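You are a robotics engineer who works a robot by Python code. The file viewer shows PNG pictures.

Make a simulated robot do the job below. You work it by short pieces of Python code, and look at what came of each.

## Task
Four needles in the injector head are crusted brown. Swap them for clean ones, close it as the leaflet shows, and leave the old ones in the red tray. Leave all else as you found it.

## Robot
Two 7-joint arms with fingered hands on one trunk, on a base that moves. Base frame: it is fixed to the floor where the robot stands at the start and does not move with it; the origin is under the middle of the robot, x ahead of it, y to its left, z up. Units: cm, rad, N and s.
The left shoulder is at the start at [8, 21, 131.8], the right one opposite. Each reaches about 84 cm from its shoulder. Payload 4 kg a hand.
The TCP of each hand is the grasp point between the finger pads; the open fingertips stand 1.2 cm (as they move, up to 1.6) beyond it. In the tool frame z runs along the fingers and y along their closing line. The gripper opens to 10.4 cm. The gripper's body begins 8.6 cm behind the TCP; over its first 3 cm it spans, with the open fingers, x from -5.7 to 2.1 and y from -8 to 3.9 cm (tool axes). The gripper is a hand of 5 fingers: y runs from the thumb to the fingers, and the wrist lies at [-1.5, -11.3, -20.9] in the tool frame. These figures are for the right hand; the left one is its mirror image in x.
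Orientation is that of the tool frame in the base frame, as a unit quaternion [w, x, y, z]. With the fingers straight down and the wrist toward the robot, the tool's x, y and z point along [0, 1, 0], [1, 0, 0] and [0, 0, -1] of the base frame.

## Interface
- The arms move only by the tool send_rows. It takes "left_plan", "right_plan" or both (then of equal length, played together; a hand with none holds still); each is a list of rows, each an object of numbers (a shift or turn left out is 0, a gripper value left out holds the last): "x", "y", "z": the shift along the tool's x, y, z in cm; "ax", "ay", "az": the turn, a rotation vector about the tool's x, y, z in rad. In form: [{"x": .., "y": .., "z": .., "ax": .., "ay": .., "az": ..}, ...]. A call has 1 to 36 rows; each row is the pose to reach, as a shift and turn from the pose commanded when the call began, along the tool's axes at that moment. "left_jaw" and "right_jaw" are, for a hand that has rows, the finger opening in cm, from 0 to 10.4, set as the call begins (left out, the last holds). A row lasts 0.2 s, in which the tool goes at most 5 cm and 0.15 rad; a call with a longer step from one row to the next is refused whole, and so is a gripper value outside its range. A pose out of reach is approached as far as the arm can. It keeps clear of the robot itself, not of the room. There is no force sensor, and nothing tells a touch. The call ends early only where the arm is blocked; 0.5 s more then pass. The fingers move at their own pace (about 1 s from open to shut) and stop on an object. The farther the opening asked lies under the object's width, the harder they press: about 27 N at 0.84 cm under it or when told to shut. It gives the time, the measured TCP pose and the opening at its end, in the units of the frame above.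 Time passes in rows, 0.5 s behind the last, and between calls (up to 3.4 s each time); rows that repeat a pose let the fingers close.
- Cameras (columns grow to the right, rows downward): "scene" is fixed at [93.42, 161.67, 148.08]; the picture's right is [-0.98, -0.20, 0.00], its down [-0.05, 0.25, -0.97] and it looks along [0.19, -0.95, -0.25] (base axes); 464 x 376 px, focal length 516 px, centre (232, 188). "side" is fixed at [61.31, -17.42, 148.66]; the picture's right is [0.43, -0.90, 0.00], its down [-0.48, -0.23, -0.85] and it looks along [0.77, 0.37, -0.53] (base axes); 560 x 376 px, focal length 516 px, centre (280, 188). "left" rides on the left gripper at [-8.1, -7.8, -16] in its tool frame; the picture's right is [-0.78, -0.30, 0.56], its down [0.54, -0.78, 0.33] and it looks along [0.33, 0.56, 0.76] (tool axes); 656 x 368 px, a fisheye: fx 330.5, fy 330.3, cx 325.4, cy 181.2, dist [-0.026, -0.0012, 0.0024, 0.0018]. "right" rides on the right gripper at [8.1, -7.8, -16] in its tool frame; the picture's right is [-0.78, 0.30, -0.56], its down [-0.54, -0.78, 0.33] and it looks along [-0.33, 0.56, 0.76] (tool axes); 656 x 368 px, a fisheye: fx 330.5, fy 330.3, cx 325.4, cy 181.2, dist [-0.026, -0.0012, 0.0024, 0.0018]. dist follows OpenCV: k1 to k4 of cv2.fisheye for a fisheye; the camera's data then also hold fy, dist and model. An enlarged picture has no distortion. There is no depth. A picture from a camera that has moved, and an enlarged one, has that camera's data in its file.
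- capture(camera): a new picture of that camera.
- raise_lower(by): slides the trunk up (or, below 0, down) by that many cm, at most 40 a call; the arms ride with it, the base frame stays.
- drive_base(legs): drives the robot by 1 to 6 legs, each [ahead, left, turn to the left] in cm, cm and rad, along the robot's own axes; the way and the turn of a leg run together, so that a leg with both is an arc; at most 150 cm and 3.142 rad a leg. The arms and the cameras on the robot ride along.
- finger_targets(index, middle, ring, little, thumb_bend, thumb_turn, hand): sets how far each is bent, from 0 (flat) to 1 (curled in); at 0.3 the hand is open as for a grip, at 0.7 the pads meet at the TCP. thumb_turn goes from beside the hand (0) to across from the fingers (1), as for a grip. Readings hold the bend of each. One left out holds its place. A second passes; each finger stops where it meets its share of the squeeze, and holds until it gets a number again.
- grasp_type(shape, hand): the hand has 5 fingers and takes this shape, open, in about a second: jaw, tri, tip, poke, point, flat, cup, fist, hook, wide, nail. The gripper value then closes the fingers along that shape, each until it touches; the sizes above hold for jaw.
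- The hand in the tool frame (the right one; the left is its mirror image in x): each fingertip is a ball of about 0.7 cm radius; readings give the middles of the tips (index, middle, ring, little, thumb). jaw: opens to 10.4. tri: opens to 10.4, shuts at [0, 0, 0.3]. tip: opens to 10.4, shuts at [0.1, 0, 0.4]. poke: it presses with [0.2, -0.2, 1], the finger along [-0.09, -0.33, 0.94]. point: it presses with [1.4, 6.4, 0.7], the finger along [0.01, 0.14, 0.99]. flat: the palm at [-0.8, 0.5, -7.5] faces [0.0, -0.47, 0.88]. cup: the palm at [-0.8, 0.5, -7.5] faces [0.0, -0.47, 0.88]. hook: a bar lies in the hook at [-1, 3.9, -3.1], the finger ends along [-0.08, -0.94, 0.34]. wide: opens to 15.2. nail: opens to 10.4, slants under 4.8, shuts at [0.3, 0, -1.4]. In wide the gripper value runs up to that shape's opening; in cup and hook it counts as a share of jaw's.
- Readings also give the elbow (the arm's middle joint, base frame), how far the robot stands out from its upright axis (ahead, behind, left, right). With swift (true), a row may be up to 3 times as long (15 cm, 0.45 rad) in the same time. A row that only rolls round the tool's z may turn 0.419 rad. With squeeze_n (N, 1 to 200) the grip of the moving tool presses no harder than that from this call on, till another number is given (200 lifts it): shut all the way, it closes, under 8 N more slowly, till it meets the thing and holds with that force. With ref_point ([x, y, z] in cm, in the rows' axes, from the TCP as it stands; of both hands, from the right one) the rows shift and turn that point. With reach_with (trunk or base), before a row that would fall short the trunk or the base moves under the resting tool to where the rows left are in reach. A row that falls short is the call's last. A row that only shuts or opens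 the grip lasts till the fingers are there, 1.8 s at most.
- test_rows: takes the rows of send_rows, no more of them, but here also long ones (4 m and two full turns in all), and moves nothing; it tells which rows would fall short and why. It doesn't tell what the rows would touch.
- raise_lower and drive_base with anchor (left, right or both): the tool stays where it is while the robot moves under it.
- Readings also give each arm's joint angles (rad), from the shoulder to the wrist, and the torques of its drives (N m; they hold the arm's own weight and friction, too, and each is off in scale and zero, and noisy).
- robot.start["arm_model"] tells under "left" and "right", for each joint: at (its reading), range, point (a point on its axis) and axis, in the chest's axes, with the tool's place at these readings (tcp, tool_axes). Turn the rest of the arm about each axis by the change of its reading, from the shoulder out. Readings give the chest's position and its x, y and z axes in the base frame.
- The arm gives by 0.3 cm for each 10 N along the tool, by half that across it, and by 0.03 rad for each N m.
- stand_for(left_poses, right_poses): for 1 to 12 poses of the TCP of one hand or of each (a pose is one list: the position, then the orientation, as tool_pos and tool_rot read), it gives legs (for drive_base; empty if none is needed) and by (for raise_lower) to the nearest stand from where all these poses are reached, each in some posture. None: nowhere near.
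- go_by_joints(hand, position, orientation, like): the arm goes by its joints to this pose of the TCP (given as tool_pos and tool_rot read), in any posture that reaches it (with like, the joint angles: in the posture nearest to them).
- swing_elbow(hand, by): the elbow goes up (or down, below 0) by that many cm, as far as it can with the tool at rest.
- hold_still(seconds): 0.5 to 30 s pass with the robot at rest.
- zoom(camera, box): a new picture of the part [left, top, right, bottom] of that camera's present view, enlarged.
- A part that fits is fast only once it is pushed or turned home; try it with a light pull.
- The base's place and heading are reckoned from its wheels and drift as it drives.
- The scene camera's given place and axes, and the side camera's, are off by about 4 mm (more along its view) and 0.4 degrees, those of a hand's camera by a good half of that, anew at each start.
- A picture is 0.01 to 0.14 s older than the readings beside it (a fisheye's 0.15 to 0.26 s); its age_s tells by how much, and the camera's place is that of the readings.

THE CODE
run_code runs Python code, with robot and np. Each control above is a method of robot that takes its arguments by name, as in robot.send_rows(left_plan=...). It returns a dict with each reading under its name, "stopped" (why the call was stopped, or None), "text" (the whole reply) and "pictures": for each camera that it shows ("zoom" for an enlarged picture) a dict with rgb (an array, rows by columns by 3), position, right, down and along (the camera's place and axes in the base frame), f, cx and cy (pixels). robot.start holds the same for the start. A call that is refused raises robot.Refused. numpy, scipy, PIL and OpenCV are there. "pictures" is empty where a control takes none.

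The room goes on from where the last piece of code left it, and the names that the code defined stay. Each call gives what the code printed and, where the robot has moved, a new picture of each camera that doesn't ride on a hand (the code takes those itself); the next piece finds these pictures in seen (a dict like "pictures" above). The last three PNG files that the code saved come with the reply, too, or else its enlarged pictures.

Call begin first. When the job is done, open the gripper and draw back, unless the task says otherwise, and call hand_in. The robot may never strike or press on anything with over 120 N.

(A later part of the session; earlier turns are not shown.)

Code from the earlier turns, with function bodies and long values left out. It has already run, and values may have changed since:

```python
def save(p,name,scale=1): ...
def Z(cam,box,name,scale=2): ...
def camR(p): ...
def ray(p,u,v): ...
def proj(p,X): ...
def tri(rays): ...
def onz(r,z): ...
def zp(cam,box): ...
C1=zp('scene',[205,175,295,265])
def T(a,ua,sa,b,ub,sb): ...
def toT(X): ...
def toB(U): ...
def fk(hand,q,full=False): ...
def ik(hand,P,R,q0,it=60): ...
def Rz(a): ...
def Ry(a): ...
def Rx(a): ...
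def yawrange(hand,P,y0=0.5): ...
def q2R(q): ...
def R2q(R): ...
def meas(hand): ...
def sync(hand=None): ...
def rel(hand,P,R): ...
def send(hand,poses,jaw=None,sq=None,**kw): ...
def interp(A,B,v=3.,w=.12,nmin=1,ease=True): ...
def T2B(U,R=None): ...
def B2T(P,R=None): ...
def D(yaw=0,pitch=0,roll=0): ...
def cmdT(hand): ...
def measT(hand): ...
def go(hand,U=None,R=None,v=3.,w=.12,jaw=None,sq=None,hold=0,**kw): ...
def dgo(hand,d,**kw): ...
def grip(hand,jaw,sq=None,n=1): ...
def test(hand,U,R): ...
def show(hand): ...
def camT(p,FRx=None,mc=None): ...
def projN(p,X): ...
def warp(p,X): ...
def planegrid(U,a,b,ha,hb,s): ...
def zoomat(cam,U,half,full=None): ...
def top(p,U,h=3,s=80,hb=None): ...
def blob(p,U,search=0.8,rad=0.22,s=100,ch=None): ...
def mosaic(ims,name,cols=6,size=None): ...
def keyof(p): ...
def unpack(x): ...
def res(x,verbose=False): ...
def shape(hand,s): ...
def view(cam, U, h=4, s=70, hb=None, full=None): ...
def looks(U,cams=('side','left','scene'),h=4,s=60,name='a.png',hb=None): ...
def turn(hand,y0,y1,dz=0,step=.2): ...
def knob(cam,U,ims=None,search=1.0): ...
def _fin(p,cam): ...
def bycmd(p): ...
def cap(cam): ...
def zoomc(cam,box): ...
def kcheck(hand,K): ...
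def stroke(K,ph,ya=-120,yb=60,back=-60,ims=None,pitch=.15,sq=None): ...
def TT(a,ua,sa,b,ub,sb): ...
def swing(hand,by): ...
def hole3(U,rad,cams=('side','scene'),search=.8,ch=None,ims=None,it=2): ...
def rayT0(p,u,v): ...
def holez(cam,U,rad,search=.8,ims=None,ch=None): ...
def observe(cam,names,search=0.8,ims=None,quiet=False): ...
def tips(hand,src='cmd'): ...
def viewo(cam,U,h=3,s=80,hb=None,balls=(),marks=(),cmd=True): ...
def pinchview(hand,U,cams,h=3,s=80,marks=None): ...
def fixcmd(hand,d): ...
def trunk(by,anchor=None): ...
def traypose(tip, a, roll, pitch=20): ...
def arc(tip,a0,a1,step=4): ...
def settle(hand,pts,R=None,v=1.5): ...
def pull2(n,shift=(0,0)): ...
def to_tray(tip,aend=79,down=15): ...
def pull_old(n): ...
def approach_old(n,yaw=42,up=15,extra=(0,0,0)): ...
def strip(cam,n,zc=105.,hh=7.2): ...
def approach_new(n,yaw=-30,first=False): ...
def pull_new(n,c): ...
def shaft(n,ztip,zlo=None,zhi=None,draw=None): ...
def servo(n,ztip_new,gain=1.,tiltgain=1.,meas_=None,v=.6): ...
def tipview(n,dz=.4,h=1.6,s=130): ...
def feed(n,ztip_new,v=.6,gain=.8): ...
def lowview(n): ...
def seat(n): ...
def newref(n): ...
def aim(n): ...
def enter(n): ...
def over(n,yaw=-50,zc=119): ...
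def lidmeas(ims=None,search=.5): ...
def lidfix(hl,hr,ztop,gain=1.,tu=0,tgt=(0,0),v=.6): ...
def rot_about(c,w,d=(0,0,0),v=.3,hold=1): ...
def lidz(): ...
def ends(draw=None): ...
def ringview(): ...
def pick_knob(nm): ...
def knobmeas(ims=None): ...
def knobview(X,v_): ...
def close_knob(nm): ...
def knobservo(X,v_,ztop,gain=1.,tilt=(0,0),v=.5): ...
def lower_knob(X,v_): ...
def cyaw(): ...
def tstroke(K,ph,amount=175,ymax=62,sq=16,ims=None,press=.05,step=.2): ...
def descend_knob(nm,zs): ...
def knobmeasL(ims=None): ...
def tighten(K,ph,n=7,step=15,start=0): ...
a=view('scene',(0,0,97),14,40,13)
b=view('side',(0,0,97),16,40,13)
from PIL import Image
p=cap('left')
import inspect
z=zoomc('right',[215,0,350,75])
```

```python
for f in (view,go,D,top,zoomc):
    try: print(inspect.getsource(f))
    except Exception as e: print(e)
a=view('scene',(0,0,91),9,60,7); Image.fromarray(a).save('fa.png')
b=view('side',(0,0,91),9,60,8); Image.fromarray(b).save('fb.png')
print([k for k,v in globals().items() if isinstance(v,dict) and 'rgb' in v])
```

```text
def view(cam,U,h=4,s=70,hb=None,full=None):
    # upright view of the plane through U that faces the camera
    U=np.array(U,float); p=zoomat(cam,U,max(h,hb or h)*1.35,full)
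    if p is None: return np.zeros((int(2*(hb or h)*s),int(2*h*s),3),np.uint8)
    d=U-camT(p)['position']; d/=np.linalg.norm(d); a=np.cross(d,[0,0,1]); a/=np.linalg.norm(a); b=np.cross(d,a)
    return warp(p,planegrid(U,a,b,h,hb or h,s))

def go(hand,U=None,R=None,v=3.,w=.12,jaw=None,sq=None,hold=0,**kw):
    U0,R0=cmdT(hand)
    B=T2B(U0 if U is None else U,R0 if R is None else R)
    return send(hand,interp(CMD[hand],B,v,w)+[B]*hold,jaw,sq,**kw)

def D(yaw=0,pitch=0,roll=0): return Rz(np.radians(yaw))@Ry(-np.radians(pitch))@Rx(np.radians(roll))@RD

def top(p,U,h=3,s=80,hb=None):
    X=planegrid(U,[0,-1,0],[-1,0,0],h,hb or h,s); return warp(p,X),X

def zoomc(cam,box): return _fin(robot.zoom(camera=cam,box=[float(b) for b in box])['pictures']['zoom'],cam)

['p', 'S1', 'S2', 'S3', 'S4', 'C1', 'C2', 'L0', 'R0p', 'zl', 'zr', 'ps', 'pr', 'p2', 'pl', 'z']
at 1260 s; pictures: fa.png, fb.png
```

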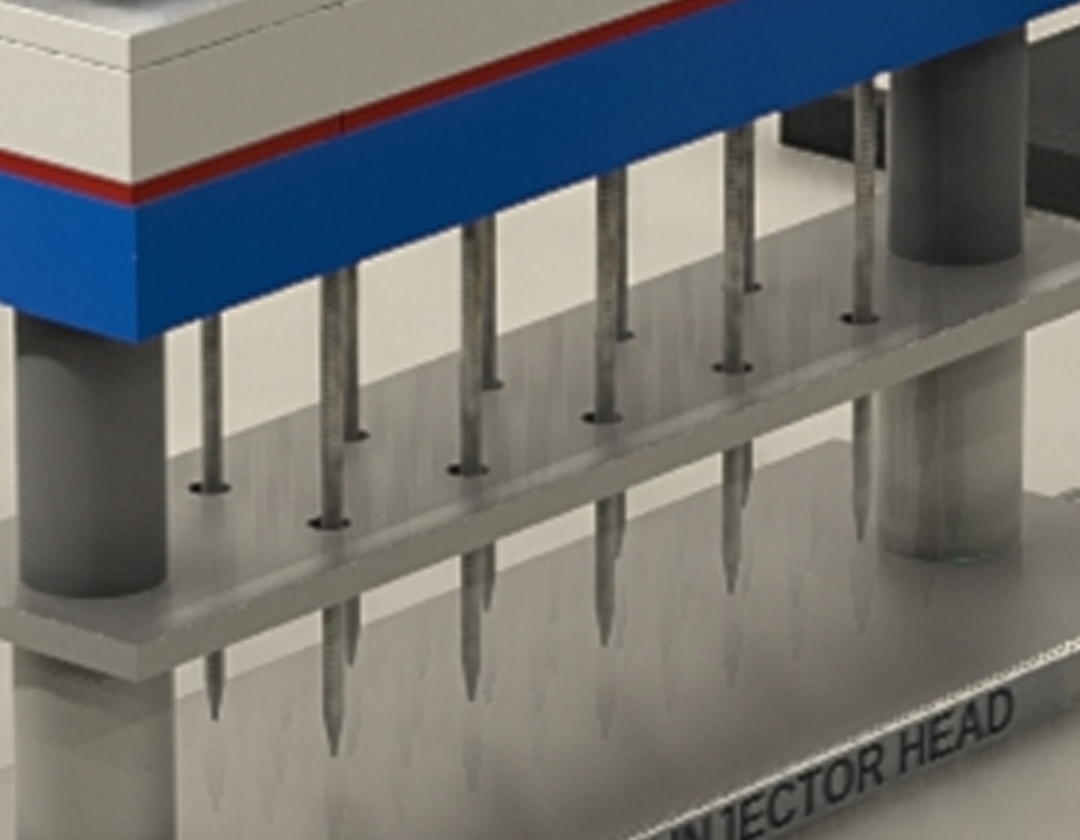

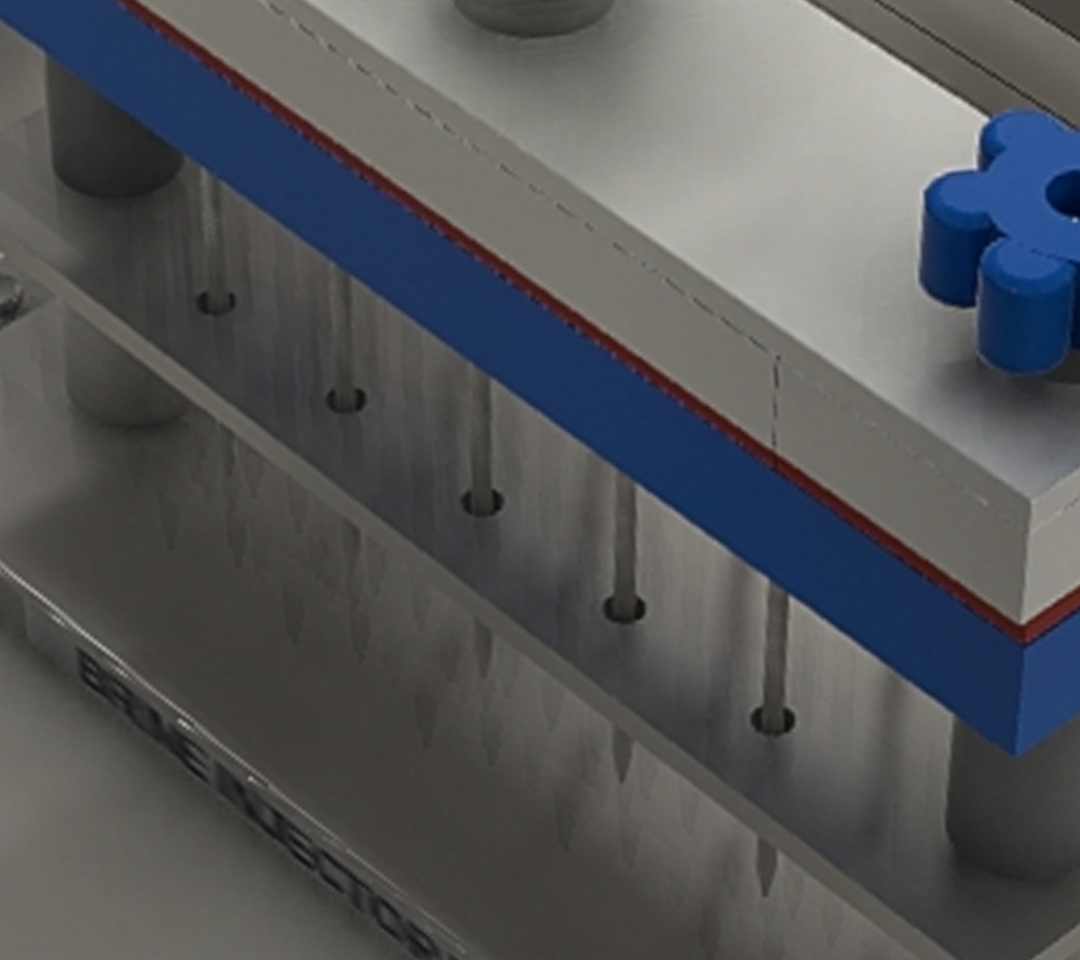

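```python
import os,glob
for k in ['S1','S2','S3','S4','C1','C2','L0','R0p']:
    v=globals()[k]; print(k,v['rgb'].shape,np.round(v['position'],1),round(v['f']))
ims=[np.array(Image.fromarray(globals()[k]['rgb']).resize((600,int(600*globals()[k]['rgb'].shape[0]/globals()[k]['rgb'].shape[1])))) for k in ['S1','S2','S3','S4','C1','C2']]
H=max(i.shape[0] for i in ims)
ims=[np.pad(i,((0,H-i.shape[0]),(0,0),(0,0))) for i in ims]
Image.fromarray(np.vstack([np.hstack(ims[:3]),np.hstack(ims[3:])])).save('old.png')
```

```text
S1 (376, 560, 3) [ 61.3 -17.4 148.7] 2423
S2 (376, 560, 3) [ 61.3 -17.4 148.7] 2154
S3 (376, 560, 3) [ 61.3 -17.4 148.7] 1328
S4 (376, 560, 3) [ 61.3 -17.4 148.7] 1615
C1 (376, 464, 3) [ 93.4 161.7 148.1] 2158
C2 (376, 464, 3) [ 93.4 161.7 148.1] 2397
L0 (368, 656, 3) [121.8  20.  142.6] 330
R0p (368, 656, 3) [102.   -1.4 136.8] 330
at 1260 s; pictures: old.png
```

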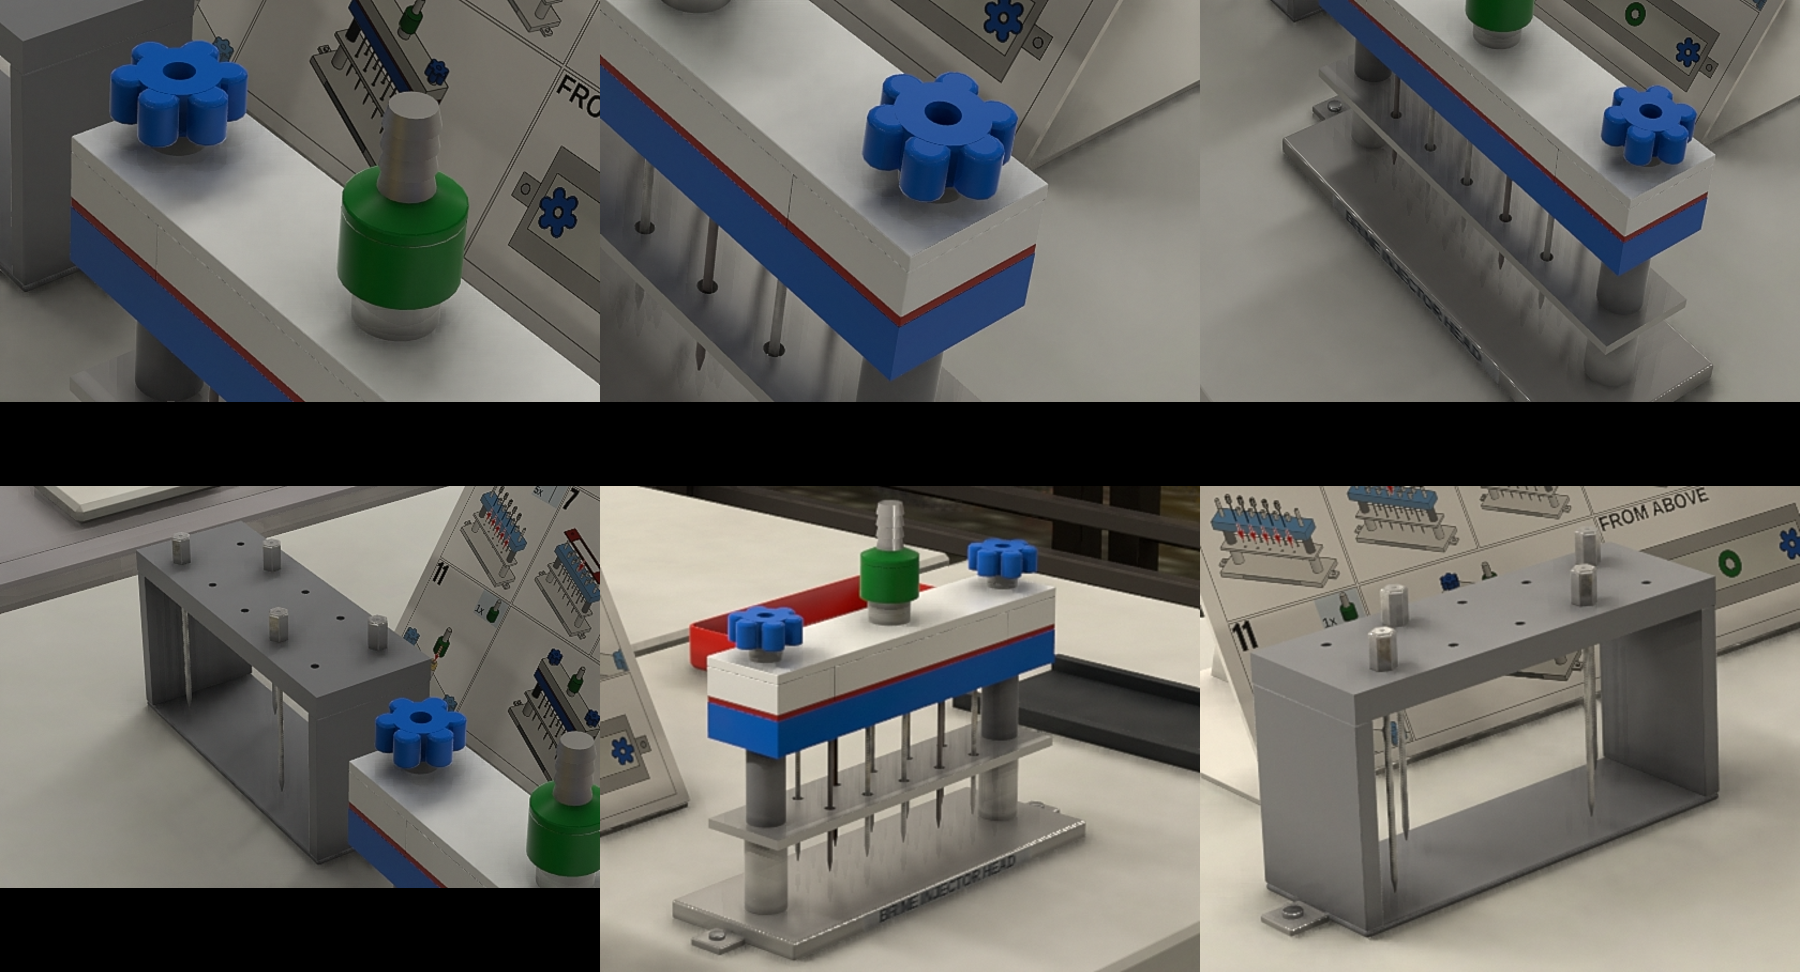

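```python
U=np.array((0,0,91.5)); d=U-camT(C1)['position']; d/=np.linalg.norm(d); aa=np.cross(d,[0,0,1]); aa/=np.linalg.norm(aa); bb=np.cross(d,aa)
G=planegrid(U,aa,bb,8,6,55)
old=warp(C1,G); new=warp(zoomat('scene',U,11),G)
br=lambda i:(255*np.clip(i/255.*1.15,0,1)**0.75).astype(np.uint8)
Image.fromarray(np.hstack([br(old),br(new)])).save('cmp.png')
show('left'); show('right')
```

```text
left t 1248.2 T [-13.987  34.871 119.996] err [ 0.013 -0.129 -0.004] rot err [-0.     0.005  0.002] open 9.61 
   elbow [-51.688  49.847 147.823] q [1.752, 1.805, -1.679, 2.066, 1.796, -0.726, -0.115] chest z 140.37
right t 1248.2 T [-12.757 -46.289 107.83 ] err [ 0.505  0.133 -0.101] rot err [-0.002  0.005  0.003] open 9.39 
   elbow [-43.257 -31.224 112.451] q [1.436, 0.428, -0.586, 1.735, 0.693, -1.573, -0.634] chest z 140.37
at 1262 s; pictures: cmp.png
```

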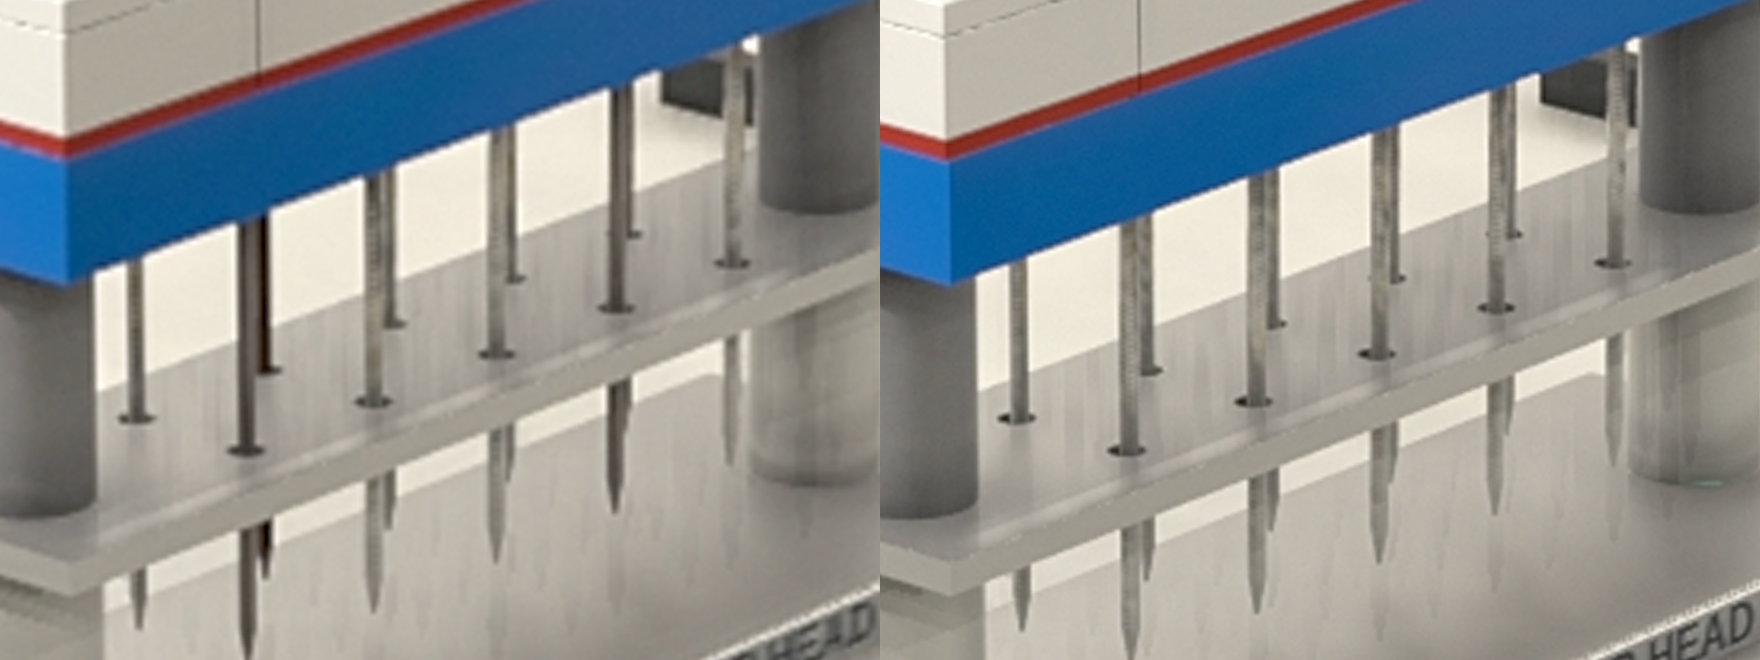

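Request:
hand_in()

```text
Handed in.
```

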